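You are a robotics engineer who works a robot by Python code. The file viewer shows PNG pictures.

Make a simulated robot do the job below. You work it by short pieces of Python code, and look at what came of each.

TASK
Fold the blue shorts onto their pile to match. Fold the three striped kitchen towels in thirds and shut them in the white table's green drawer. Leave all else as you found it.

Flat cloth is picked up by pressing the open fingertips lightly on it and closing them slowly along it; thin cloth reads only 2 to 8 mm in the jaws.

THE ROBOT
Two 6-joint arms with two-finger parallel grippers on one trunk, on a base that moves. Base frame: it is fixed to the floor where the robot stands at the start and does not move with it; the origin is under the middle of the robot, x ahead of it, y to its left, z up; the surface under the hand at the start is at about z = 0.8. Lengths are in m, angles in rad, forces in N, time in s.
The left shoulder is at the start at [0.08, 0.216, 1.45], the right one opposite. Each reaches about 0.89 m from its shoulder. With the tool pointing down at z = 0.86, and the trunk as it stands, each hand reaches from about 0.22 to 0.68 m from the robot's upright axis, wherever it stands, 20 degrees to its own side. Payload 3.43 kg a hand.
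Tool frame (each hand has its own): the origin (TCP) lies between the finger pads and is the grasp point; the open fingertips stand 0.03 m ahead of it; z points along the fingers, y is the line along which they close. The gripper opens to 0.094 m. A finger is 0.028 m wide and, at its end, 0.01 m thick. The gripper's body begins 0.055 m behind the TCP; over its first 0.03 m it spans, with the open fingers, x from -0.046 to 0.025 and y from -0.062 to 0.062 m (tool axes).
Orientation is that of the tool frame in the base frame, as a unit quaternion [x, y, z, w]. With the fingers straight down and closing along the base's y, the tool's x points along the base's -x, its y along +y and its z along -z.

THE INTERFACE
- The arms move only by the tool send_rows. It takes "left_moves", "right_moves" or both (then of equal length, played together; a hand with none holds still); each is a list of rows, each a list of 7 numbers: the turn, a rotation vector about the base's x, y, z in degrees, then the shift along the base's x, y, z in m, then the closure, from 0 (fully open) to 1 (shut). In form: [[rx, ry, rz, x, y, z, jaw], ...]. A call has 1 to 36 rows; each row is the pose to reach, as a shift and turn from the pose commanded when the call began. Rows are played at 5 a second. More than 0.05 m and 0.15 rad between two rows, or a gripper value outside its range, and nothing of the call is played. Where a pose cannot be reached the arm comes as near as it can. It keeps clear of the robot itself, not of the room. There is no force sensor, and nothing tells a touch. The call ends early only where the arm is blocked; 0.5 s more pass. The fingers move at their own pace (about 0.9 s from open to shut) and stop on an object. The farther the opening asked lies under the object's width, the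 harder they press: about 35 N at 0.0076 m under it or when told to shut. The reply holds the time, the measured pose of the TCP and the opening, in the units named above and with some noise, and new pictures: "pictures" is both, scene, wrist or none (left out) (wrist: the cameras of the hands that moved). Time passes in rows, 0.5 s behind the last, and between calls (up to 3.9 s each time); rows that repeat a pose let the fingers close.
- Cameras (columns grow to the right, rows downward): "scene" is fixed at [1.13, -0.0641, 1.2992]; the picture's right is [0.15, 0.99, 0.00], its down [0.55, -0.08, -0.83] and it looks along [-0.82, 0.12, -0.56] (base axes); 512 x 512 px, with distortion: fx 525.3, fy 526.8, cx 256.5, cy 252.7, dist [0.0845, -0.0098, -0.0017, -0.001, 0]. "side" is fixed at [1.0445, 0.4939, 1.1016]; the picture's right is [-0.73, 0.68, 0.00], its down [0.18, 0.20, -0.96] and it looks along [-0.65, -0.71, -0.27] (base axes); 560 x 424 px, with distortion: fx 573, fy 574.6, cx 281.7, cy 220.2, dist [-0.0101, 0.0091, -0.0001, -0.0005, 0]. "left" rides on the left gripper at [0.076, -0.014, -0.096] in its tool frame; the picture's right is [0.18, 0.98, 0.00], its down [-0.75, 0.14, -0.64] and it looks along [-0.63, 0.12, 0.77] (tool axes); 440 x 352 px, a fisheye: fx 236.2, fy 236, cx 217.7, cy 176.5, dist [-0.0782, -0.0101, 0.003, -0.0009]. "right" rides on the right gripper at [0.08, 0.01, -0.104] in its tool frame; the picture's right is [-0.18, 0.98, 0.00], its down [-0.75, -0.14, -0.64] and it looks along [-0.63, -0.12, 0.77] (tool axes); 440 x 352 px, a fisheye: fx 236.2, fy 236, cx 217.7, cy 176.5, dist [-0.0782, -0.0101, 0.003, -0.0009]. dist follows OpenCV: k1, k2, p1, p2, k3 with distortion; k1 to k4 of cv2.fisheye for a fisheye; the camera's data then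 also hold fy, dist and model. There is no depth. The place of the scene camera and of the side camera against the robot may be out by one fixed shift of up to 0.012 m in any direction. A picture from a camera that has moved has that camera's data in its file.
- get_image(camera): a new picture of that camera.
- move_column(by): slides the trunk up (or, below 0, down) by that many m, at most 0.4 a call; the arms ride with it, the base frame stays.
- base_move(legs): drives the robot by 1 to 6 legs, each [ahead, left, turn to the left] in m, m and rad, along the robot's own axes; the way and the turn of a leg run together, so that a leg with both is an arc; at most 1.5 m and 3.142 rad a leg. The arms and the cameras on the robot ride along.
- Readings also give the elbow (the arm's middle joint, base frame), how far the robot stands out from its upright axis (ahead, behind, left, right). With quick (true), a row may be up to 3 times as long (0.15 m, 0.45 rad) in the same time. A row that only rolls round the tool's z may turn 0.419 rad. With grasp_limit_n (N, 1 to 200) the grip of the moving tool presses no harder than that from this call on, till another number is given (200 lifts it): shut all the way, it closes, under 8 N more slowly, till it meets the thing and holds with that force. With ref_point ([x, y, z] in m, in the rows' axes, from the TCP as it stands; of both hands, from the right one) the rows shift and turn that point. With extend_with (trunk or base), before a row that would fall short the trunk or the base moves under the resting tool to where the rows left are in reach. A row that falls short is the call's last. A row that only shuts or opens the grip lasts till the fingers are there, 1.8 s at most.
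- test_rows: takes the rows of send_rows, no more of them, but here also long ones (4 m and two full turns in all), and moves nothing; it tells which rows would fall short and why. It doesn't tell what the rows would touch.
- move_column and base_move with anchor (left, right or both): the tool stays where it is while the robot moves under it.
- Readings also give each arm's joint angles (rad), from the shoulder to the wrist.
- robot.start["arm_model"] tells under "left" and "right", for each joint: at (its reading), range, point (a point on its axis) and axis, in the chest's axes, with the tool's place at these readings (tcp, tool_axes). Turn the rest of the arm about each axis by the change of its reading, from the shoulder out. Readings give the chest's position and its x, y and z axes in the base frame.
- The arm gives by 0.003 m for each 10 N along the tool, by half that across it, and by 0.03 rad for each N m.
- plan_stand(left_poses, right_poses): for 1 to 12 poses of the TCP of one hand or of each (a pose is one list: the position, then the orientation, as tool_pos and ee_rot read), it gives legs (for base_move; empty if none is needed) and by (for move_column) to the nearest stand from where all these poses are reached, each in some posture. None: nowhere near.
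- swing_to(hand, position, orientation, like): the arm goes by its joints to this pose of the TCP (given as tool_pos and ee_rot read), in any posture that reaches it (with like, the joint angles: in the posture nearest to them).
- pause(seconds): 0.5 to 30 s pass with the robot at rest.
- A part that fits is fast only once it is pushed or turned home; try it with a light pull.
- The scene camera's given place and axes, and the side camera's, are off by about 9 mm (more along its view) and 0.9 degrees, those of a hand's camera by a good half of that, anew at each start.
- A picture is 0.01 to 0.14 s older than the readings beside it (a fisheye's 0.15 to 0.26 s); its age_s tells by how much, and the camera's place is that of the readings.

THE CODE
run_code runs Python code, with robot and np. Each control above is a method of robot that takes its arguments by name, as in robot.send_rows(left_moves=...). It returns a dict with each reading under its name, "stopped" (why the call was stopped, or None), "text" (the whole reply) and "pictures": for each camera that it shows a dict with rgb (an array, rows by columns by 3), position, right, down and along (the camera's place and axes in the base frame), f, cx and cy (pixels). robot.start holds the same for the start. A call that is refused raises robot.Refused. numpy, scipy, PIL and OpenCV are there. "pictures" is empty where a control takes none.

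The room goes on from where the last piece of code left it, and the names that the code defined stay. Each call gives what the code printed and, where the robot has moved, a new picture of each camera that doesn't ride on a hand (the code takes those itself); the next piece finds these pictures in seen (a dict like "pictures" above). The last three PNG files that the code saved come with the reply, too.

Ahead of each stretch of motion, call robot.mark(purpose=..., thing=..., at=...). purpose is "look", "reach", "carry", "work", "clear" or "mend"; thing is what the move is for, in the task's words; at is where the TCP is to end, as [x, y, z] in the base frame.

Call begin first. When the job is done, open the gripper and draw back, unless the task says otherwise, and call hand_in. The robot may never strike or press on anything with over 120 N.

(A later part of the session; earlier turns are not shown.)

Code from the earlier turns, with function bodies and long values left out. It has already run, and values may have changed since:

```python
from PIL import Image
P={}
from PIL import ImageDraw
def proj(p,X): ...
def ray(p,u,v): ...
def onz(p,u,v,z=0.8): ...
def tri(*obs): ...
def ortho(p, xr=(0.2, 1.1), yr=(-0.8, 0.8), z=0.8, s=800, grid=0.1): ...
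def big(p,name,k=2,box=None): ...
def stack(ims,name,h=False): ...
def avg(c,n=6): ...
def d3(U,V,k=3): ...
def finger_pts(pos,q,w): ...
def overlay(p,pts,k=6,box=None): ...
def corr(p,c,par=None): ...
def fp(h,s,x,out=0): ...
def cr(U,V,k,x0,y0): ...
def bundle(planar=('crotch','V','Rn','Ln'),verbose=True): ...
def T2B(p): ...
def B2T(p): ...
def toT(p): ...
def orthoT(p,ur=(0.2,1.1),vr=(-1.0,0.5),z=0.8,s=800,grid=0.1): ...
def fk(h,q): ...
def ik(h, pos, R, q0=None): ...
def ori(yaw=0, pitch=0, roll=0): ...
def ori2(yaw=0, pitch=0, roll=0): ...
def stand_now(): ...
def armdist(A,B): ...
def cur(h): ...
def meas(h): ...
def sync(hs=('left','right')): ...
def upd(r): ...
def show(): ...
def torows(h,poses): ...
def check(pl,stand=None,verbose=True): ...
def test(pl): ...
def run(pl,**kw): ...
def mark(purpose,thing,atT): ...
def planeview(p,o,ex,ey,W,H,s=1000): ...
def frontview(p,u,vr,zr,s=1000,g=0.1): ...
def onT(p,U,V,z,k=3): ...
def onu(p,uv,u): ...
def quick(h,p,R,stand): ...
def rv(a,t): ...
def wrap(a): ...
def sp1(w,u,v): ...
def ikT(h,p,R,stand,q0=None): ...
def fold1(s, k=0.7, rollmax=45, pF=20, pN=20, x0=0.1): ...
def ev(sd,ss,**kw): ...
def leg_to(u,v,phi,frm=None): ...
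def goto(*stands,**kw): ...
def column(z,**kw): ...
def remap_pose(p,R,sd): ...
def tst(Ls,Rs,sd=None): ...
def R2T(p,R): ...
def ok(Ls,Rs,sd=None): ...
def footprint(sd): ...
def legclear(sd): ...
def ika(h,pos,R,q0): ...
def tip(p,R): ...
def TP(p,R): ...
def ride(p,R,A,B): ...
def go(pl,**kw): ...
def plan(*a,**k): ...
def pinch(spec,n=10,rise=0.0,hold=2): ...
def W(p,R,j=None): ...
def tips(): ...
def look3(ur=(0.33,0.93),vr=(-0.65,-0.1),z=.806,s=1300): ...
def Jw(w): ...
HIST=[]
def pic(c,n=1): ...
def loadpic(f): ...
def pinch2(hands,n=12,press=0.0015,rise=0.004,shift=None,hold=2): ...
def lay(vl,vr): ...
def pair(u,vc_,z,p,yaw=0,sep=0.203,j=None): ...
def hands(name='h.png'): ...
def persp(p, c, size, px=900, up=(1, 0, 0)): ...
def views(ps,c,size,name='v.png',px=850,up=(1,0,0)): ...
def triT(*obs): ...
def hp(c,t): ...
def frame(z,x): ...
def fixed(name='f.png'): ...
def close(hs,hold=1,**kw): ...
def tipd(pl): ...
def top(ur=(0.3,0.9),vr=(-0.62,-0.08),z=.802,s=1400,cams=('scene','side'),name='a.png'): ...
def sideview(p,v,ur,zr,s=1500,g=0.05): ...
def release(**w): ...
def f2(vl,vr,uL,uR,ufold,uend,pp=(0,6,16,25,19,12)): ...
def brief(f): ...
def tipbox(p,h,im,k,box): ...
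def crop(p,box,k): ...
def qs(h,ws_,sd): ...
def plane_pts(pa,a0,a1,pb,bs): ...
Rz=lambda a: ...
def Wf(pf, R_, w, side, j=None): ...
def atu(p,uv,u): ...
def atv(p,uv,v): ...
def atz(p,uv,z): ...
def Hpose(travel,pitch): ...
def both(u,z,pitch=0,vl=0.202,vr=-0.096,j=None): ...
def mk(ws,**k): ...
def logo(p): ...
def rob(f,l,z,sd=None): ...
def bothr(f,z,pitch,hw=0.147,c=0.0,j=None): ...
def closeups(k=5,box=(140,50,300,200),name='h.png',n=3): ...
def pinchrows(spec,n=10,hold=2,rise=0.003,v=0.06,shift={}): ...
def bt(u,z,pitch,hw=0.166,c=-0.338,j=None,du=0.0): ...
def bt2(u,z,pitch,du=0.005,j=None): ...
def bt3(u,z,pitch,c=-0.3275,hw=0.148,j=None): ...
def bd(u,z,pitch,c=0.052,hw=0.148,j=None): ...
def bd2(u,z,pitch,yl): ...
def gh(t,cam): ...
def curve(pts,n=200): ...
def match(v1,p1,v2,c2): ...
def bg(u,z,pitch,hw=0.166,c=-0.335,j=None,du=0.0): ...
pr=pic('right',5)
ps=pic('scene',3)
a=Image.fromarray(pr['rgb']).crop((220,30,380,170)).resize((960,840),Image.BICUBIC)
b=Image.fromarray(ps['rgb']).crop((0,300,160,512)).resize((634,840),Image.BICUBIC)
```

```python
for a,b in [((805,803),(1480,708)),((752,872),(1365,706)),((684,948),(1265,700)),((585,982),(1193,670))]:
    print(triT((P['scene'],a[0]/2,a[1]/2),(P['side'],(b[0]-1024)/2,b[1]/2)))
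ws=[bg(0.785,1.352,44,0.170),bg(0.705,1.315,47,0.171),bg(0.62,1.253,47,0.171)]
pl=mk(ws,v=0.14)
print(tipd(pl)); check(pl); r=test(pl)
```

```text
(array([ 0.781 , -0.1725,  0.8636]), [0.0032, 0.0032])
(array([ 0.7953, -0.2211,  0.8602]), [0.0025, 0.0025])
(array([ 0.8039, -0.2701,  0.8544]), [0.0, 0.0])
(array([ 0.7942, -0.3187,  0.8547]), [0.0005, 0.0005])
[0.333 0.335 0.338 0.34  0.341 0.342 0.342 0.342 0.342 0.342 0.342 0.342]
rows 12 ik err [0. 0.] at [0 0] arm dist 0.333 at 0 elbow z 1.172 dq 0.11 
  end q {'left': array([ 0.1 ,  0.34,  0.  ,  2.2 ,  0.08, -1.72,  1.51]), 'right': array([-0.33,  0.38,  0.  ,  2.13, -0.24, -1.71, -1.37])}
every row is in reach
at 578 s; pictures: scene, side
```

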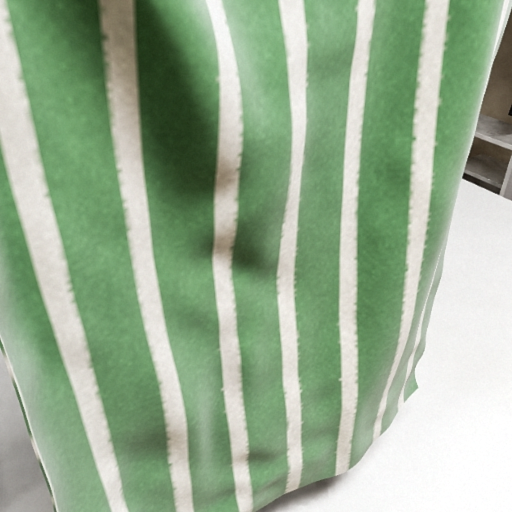

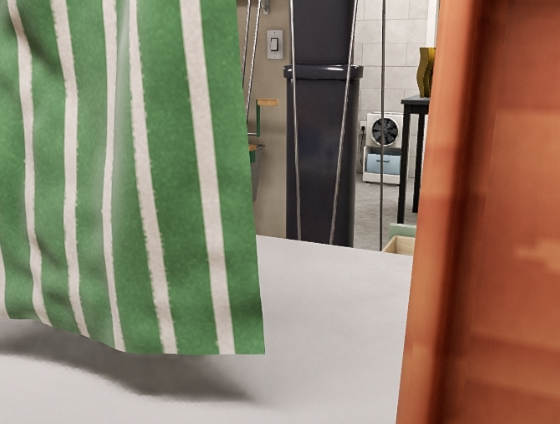

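```python
mark('carry','green striped kitchen towel',[0.40,-0.335,1.04])
run(pl,pictures='none')
for c in ('left','right'): P[c]=pic(c)
fixed('f.png'); stack([Image.fromarray(P[c]['rgb']).resize((880,704),Image.LANCZOS) for c in('left','right')],'h2.png',True)
top((0.55,0.9),(-0.6,-0.08))
```

```text
t 580.8 stopped None stand [ 0.003  -0.4168 -0.0278  1.501 ]
left T [ 0.5982 -0.1635  1.2733] err [ 0.0001  0.0005 -0.0002] rot err 0.4 w 0.0027 q [ 0.12  0.34  0.    2.2   0.08 -1.73  1.5 ]
right T [ 0.5979 -0.5059  1.2731] err [-0.0001  0.0001 -0.0004] rot err 0.2 w 0.0019 q [-0.35  0.38  0.    2.13 -0.26 -1.72 -1.37]
at 582 s; pictures: scene, side, f.png, h2.png, a.png
```

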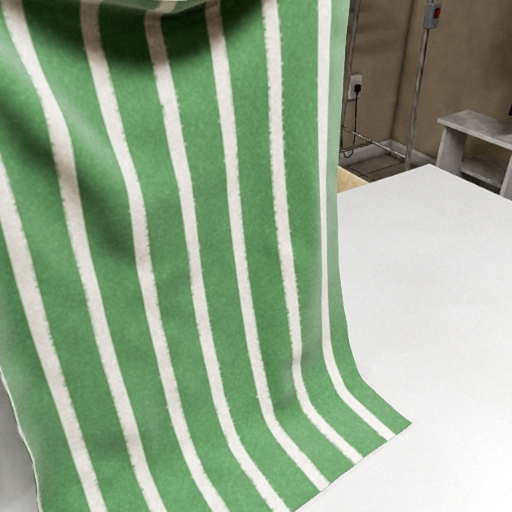

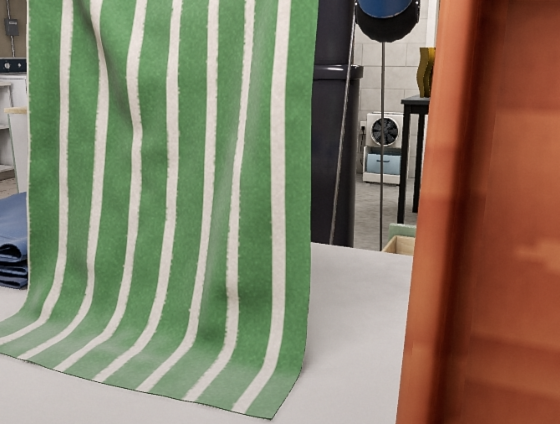

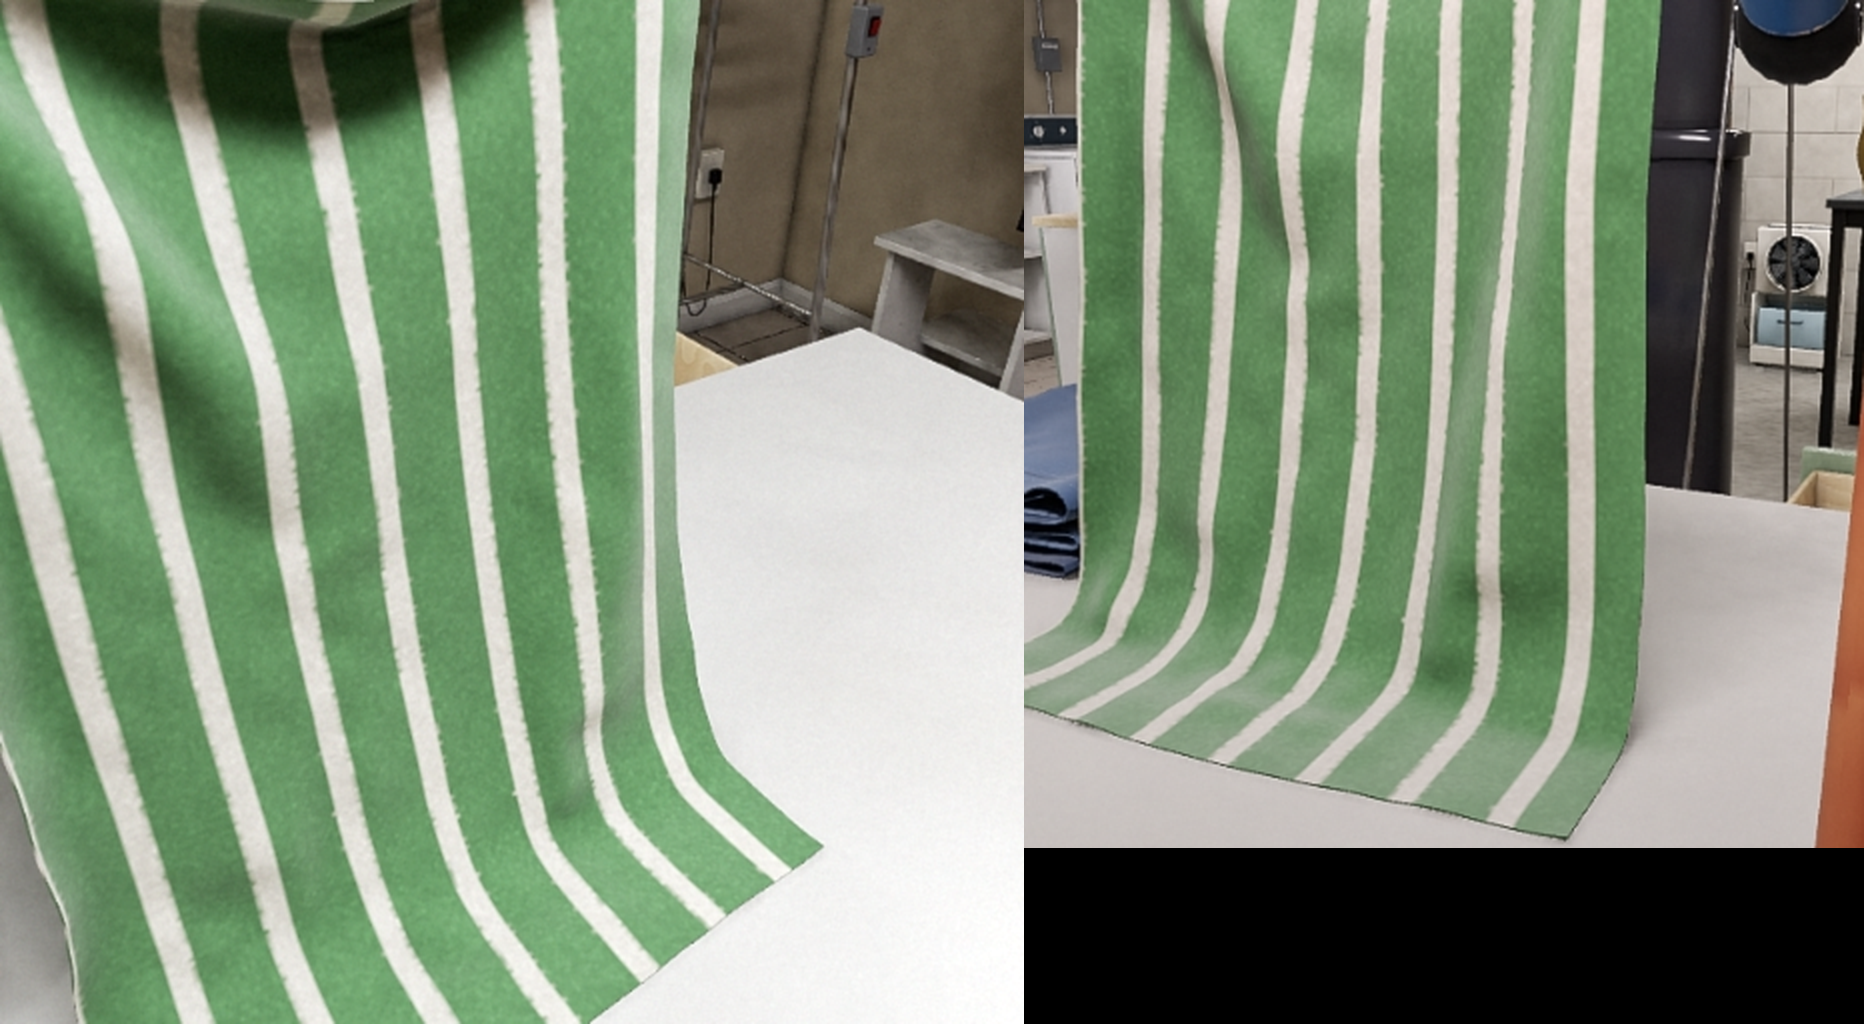

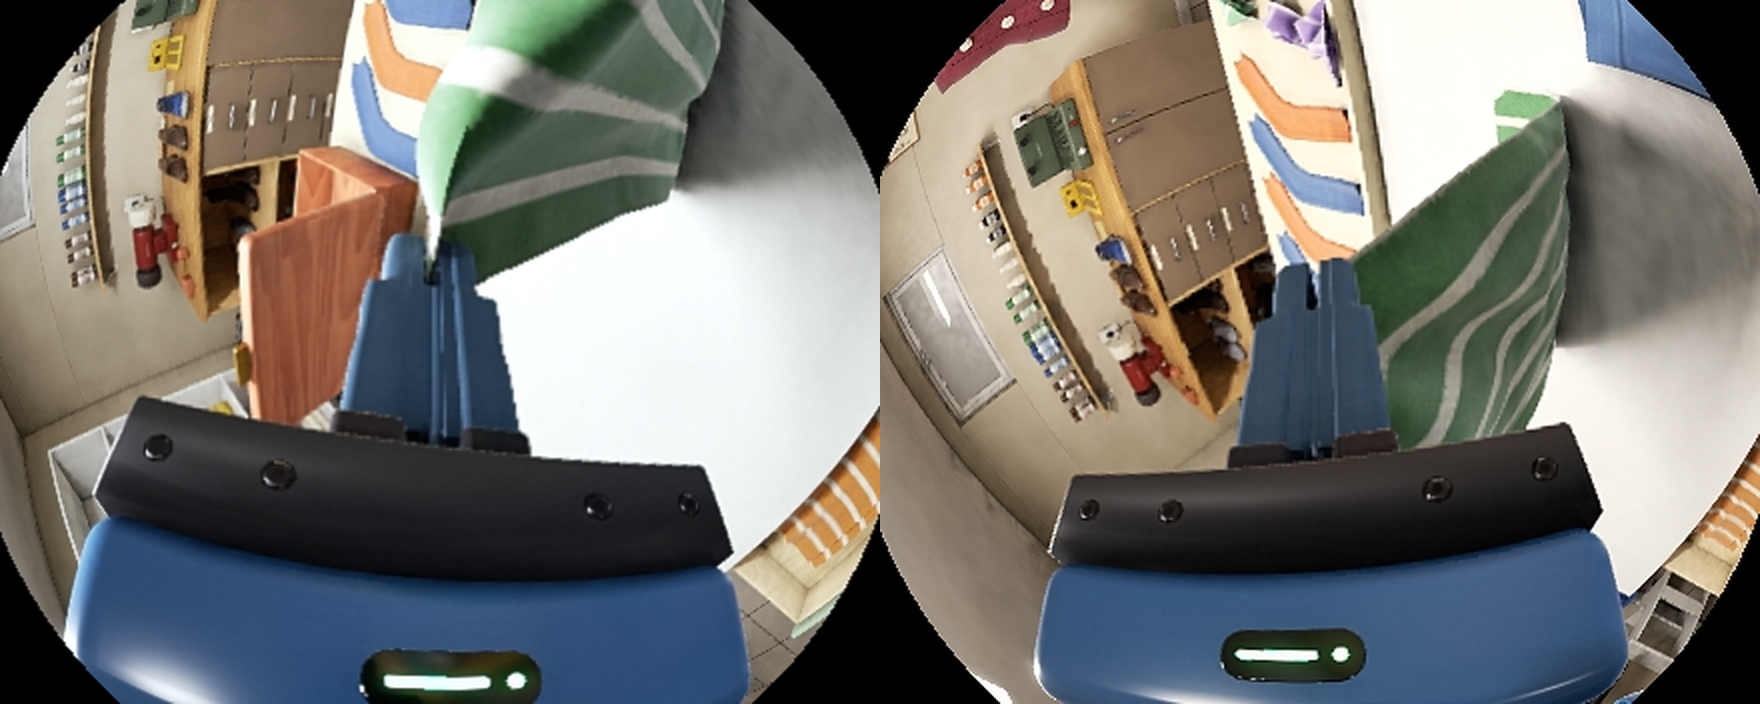

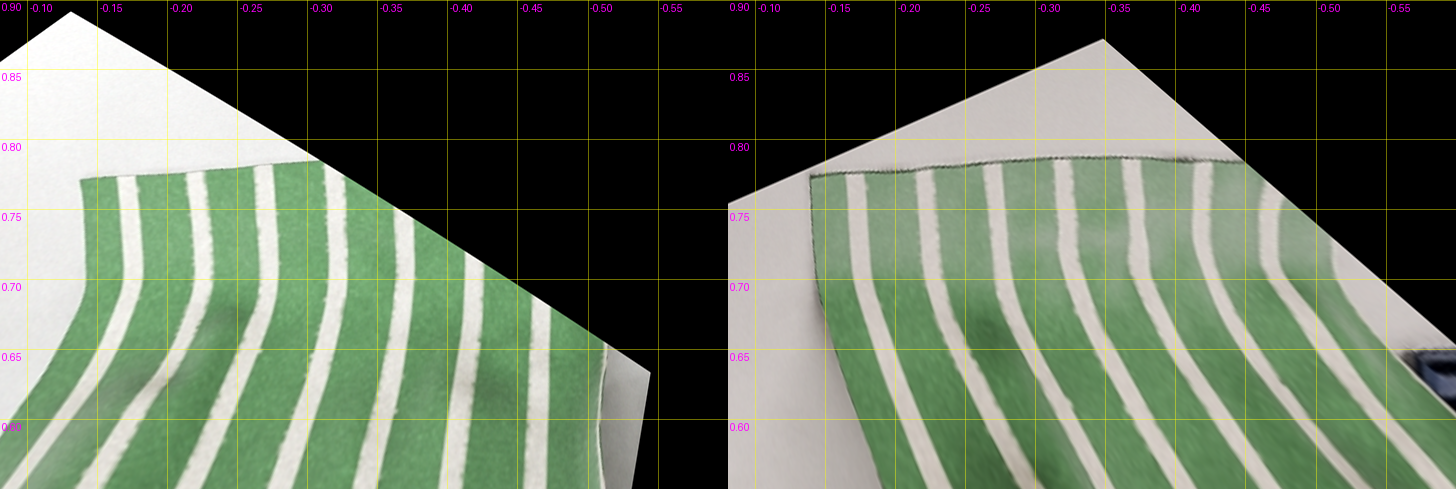

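```python
pr=pic('right',5)
stack([orthoT(pr,(0.65,0.85),(-0.58,-0.40),0.802,4000,.05), Image.fromarray(pr['rgb']).crop((290,30,370,100)).resize((914,800),Image.BICUBIC)],'a.png',True)
```

```text
at 582 s; pictures: a.png
```

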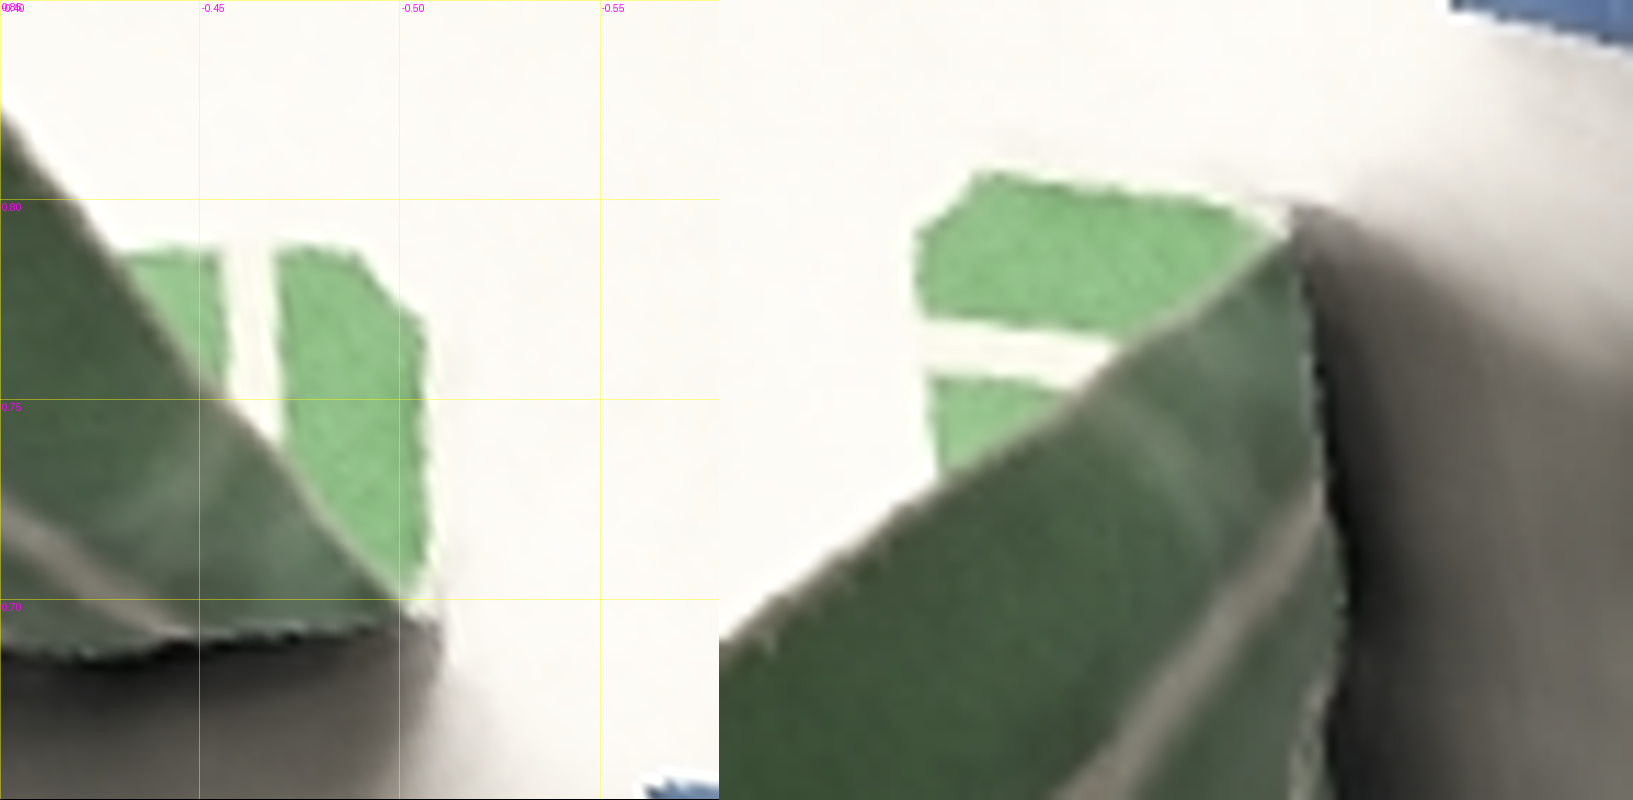

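```python
ws=[bg(0.49,1.125,37,0.171,-0.337,du=-0.002),bg(0.405,1.033,27,0.171,-0.337,du=-0.003)]
pl=mk(ws,v=0.14)
go(pl,pictures='none')
fixed('f.png'); top((0.35,0.85),(-0.6,-0.08)); closeups(5,(140,50,300,200),'h.png',3)
```

```text
every row is in reach
t 584.8 stopped None stand [ 0.003  -0.4168 -0.0278  1.501 ]
left T [ 0.3938 -0.1651  1.0596] err [-0.0006  0.0009 -0.0001] rot err 0.2 w 0.0027 q [ 0.18 -0.34  0.    2.33  0.08 -1.52  1.41]
right T [ 0.3877 -0.5072  1.0599] err [-0.0007  0.0008  0.0002] rot err 0.4 w 0.0019 q [-0.55 -0.25  0.    2.26 -0.24 -1.6  -1.08]
at 585 s; pictures: scene, side, f.png, a.png, h.png
```

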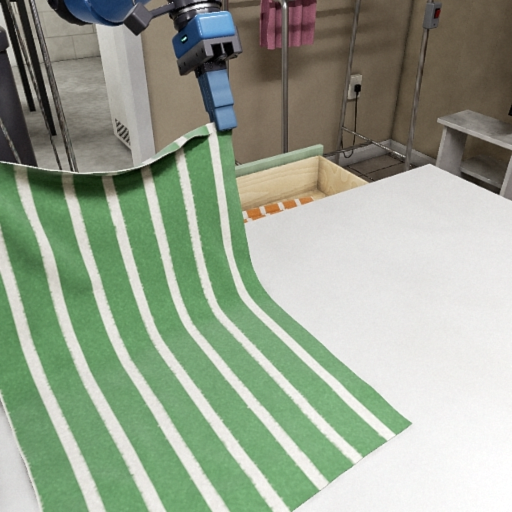

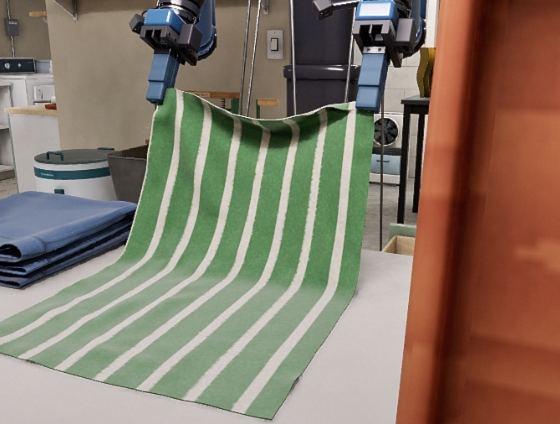

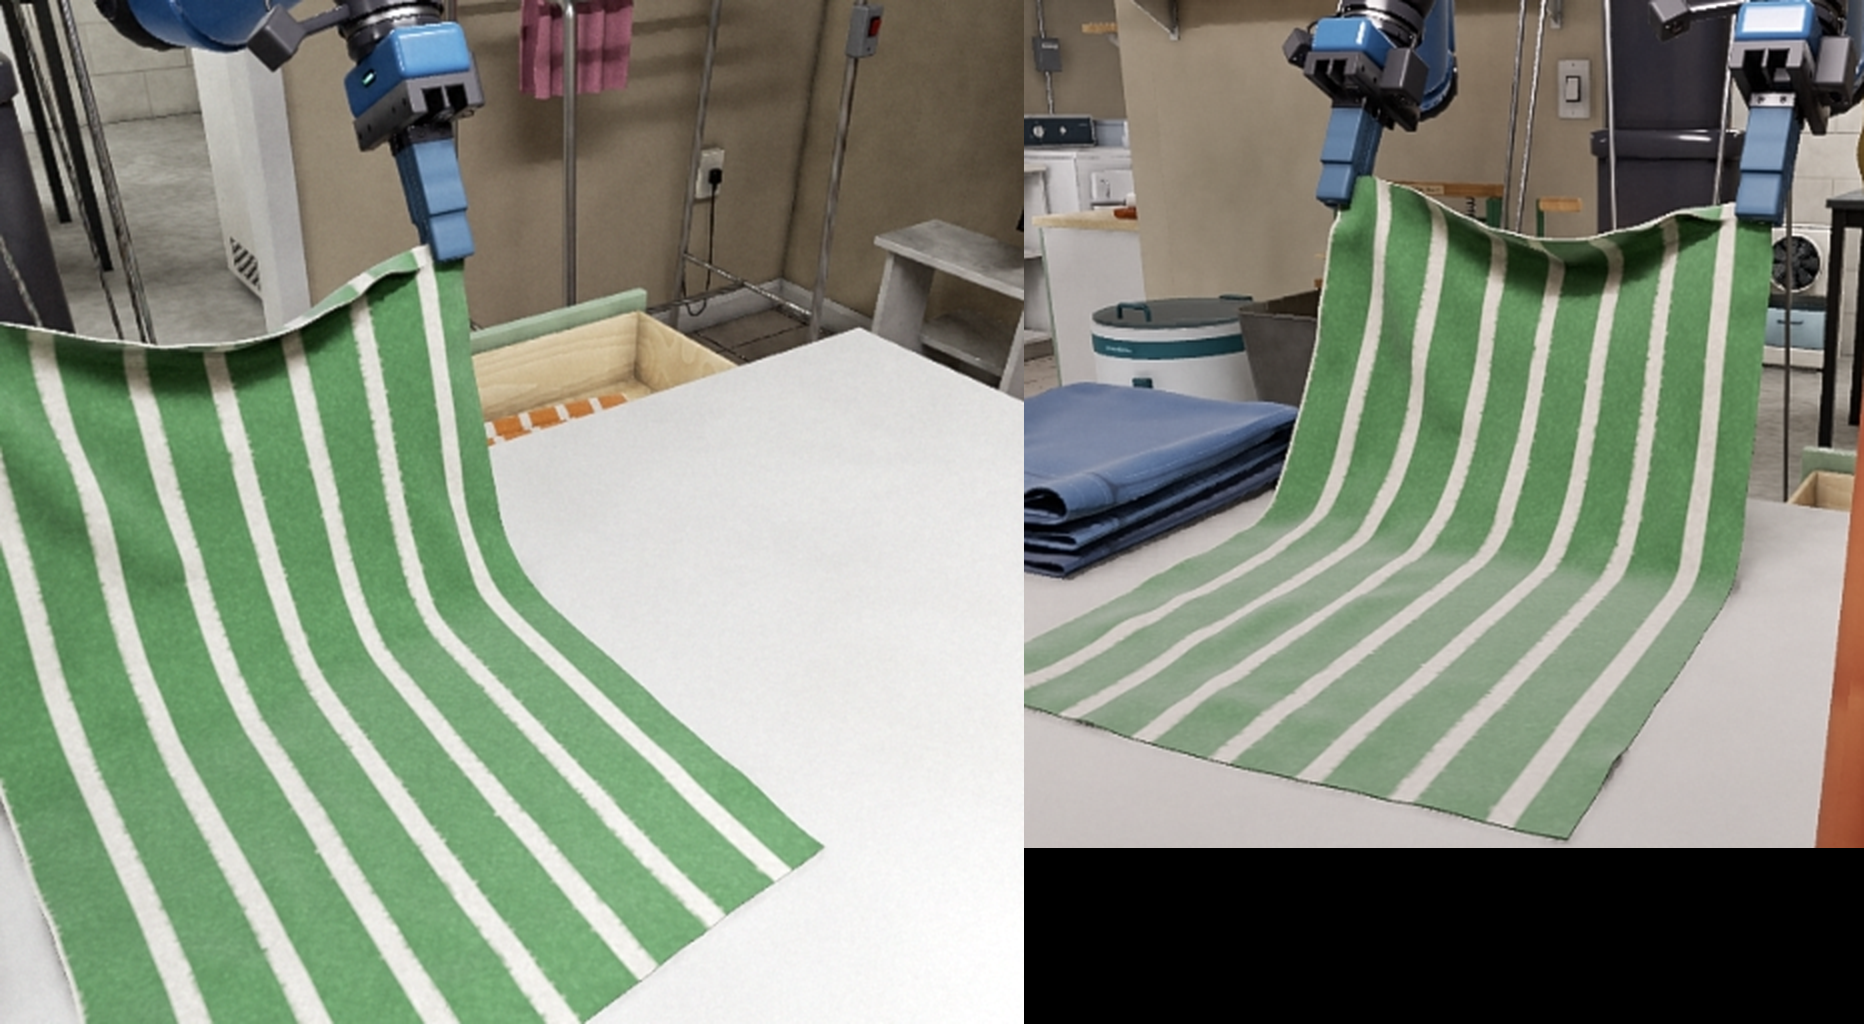

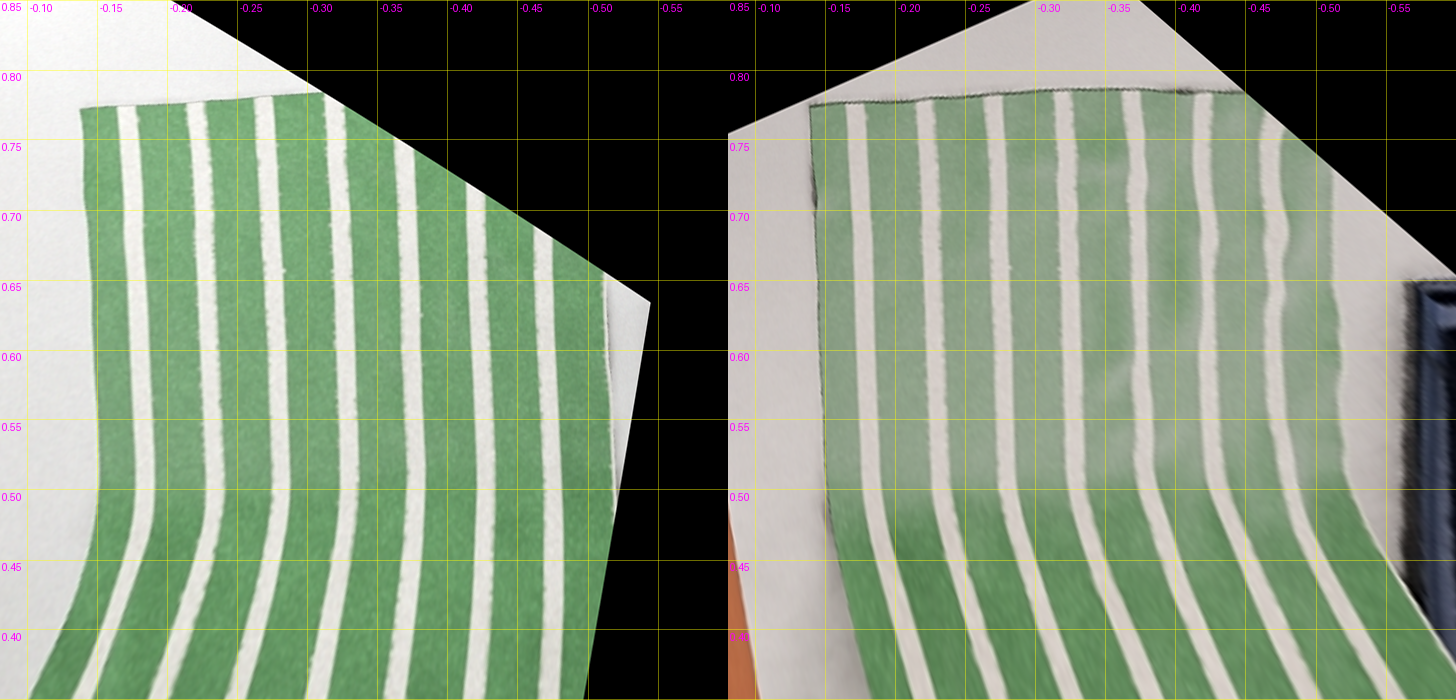

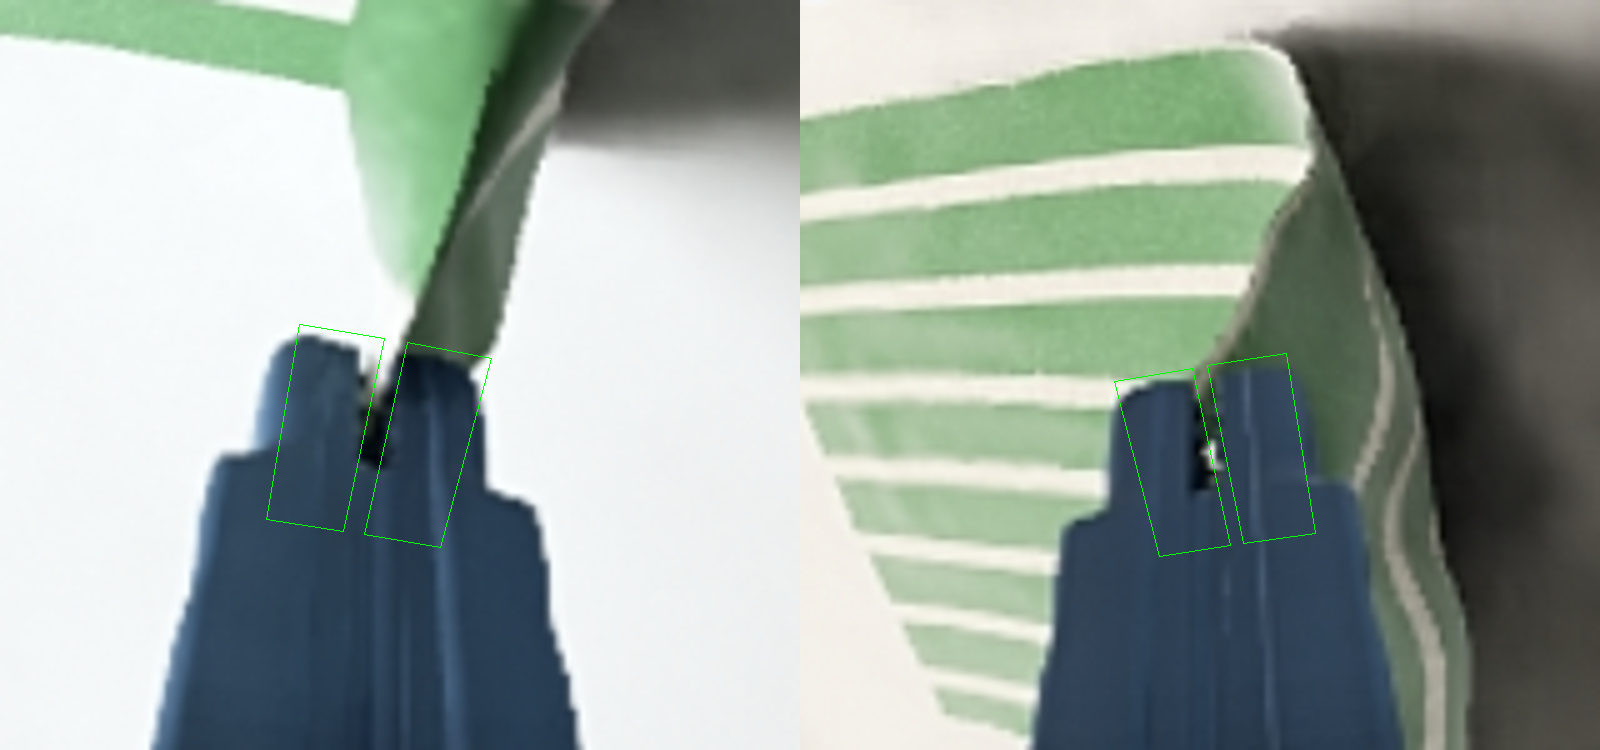

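```python
ts=sorted(set(round(p['t'],1) for p in HIST if p['cam']=='side' and 380<p['t']<500)); print(ts)
ims=[]
for t in ts:
    im=Image.fromarray(gh(t,'side')['rgb']).crop((0,0,420,424)).resize((300,303)); ImageDraw.Draw(im).text((5,5),str(t),fill=(255,0,255)); ims.append(im)
n=6; sheet=Image.new('RGB',(300*n,303*((len(ims)+n-1)//n)))
for i,im in enumerate(ims): sheet.paste(im,(300*(i%n),303*(i//n)))
sheet.save('a.png')
```

```text
[385.2, 394.0, 399.3, 402.4, 416.2, 421.5, 428.5, 433.4, 439.4, 442.8, 453.6, 458.5, 462.5, 469.7, 474.0]
at 585 s; pictures: a.png
```

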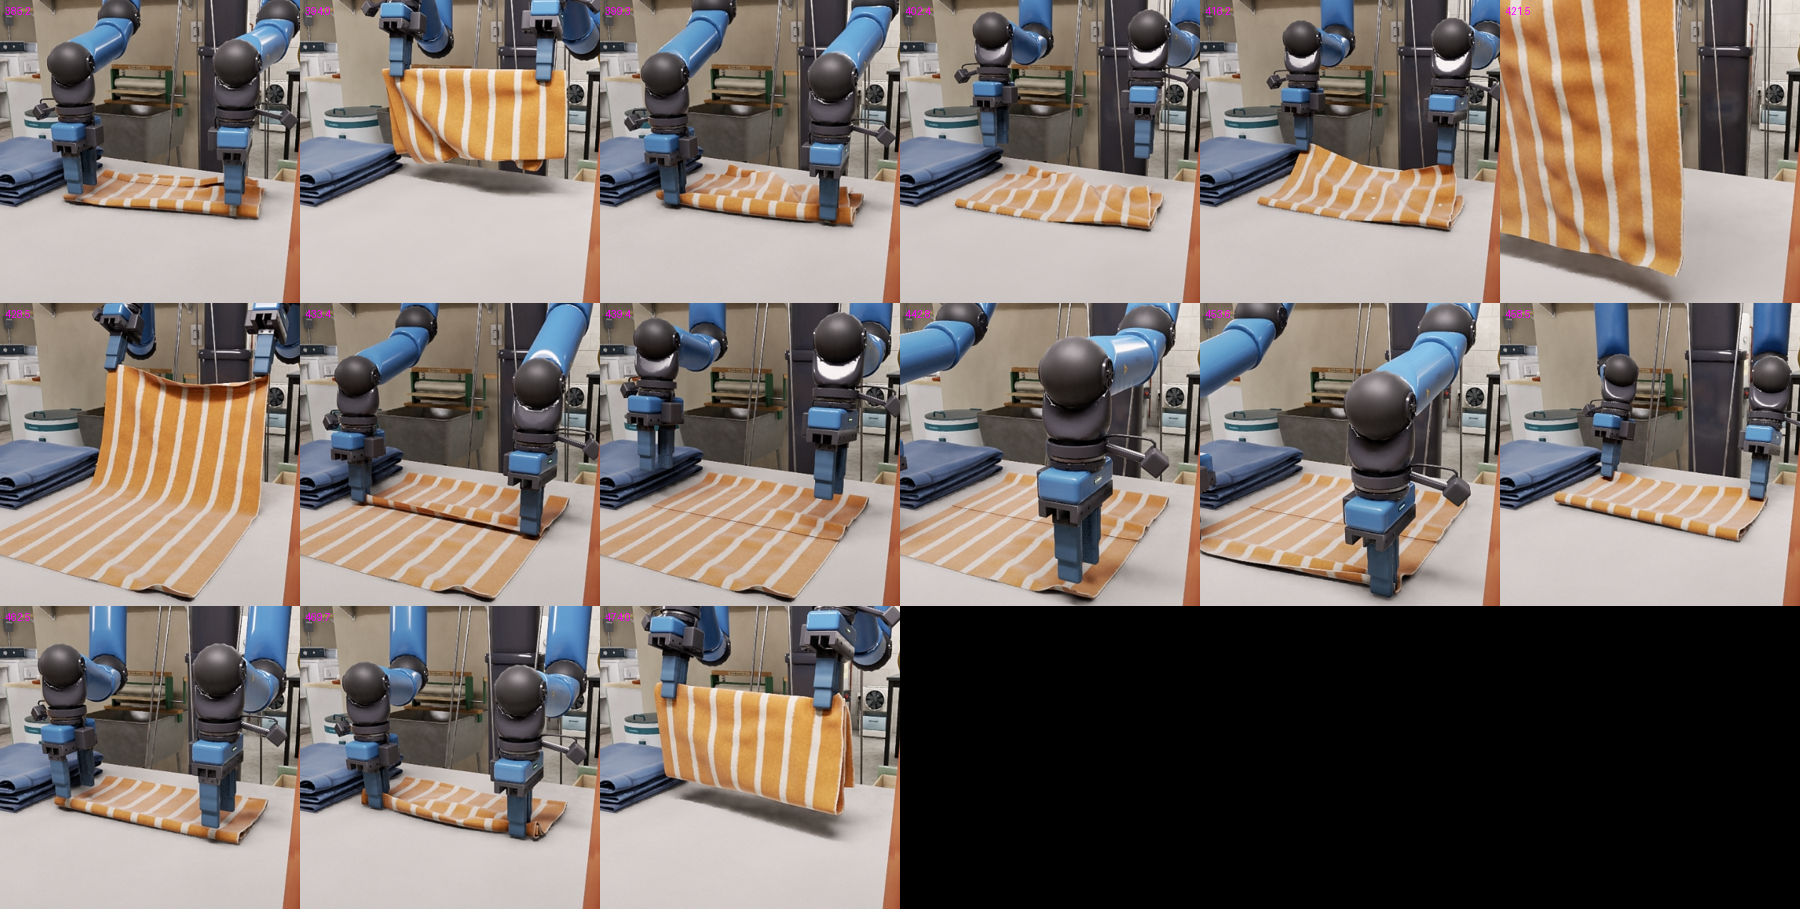

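```python
stack([orthoT(gh(t,c),(0.35,0.85),(-0.6,-0.08),.805,1100,.05) for t,c in((439.4,'scene'),(439.4,'side'),(462.5,'scene'))],'a.png',True)
stack([Image.fromarray(gh(t,'side')['rgb']).crop((80,50,420,380)).resize((850,825),Image.LANCZOS) for t in(428.5,433.4)],'b.png',True)
```

```text
at 585 s; pictures: a.png, b.png
```

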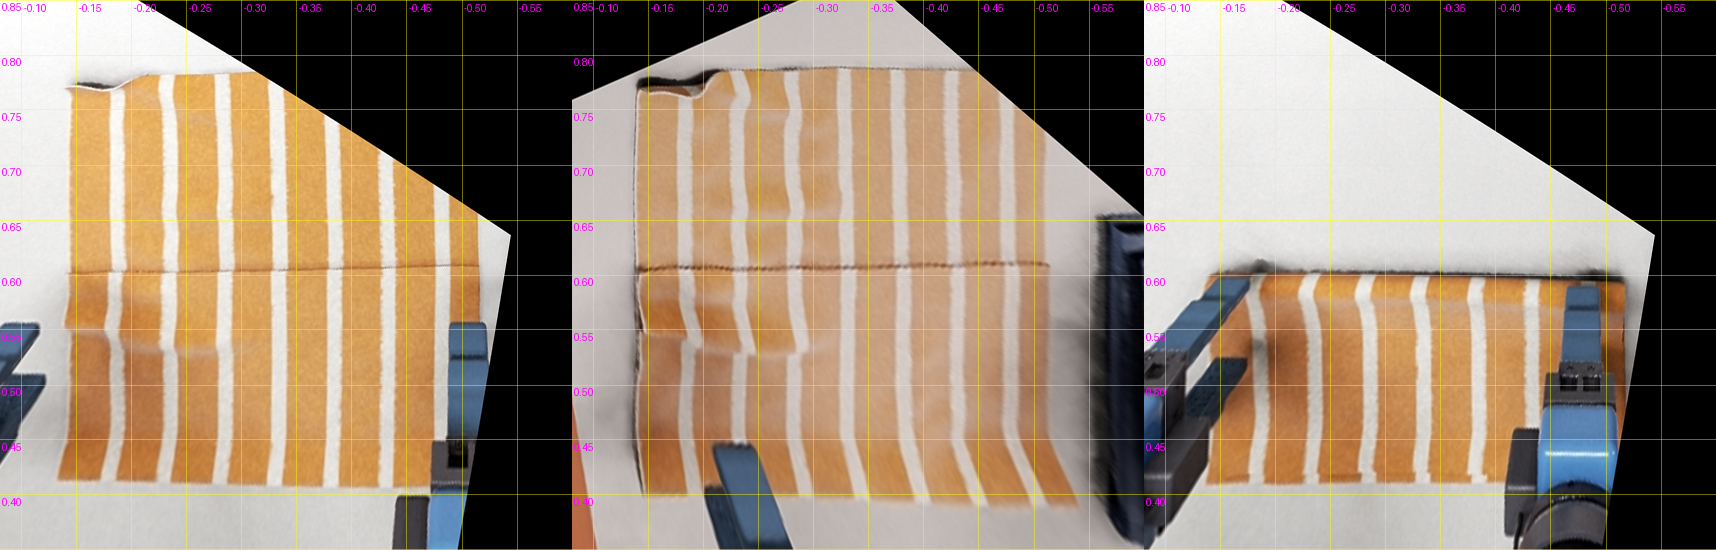

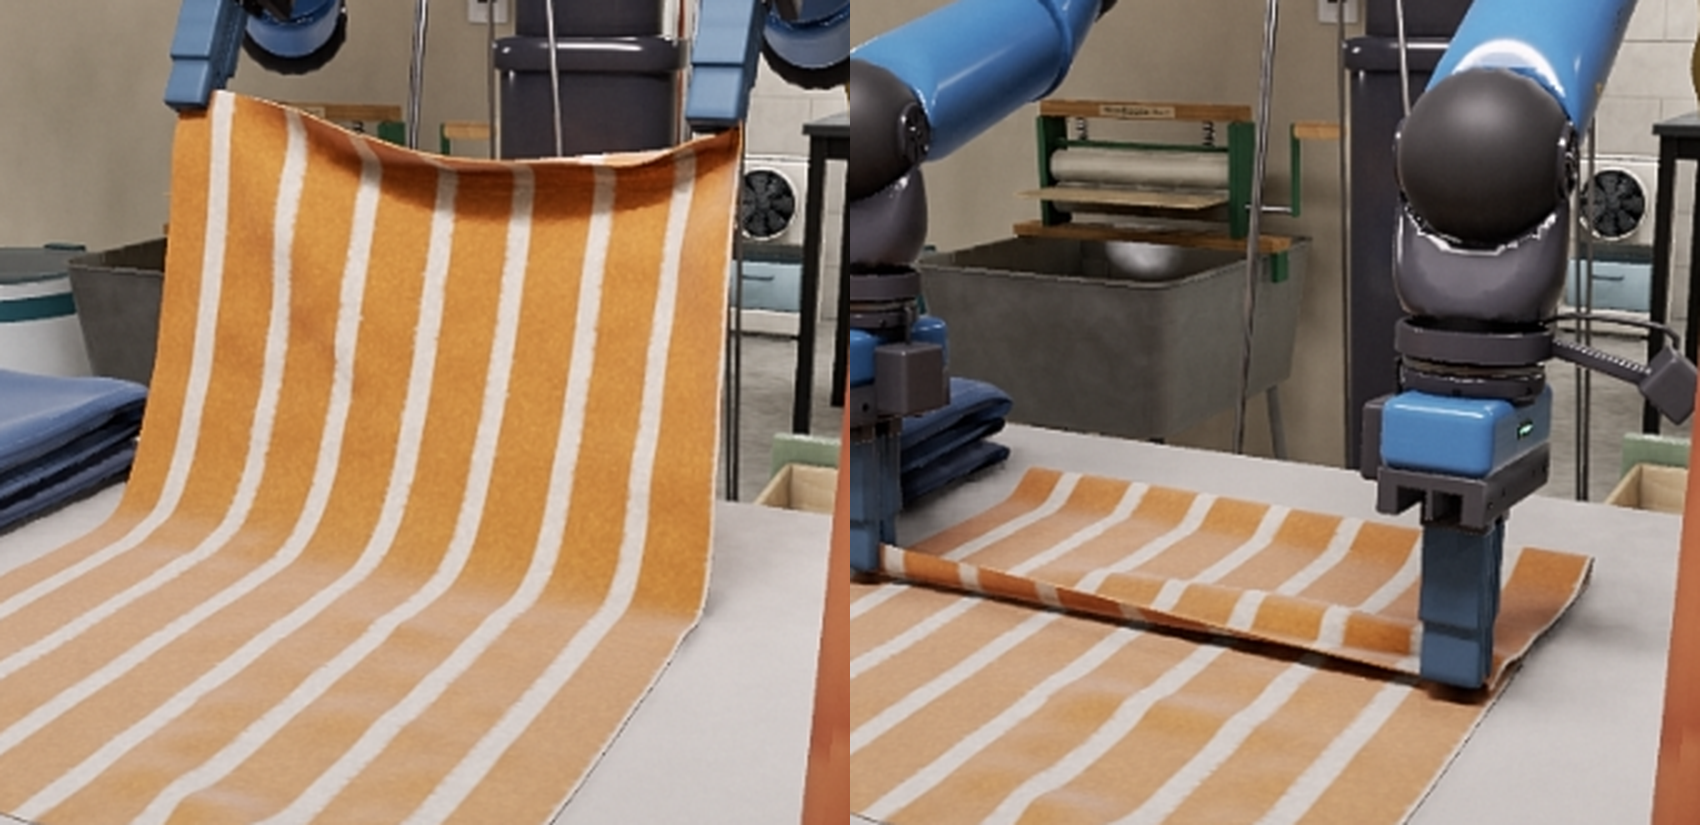

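```python
c_=-0.339
ws=[bg(0.380,0.985,19,0.177,c_,du=0.0),bg(0.438,0.957,12,0.178,c_,du=0.002),bg(0.526,0.892,6,0.178,c_+0.001,du=0.004),bg(0.570,0.84,5,0.178,c_+0.001,du=0.004),bg(0.587,0.811,5,0.178,c_+0.0015,du=0.004)]
pl=mk(ws,v=[0.12,0.13,0.13,0.11,0.07])
mark('work','green striped kitchen towel',[0.587,-0.3375,0.84])
go(pl,pictures='none')
fixed('f.png'); top((0.35,0.85),(-0.6,-0.08),z=.805); hands('h.png')
```

```text
every row is in reach
t 589.1 stopped None stand [ 0.003  -0.4168 -0.0278  1.501 ]
left T [ 0.5807 -0.1591  0.8412] err [0.0003 0.0004 0.0003] rot err 0.3 w 0.0023 q [ 0.1   0.48  0.    0.72  0.01 -1.11  1.47]
right T [ 0.5885 -0.5148  0.841 ] err [0.0001 0.0007 0.0001] rot err 0.1 w 0.0019 q [-0.24  0.61  0.    0.47 -0.02 -1.   -1.32]
at 589 s; pictures: scene, side, f.png, a.png, h.png
```

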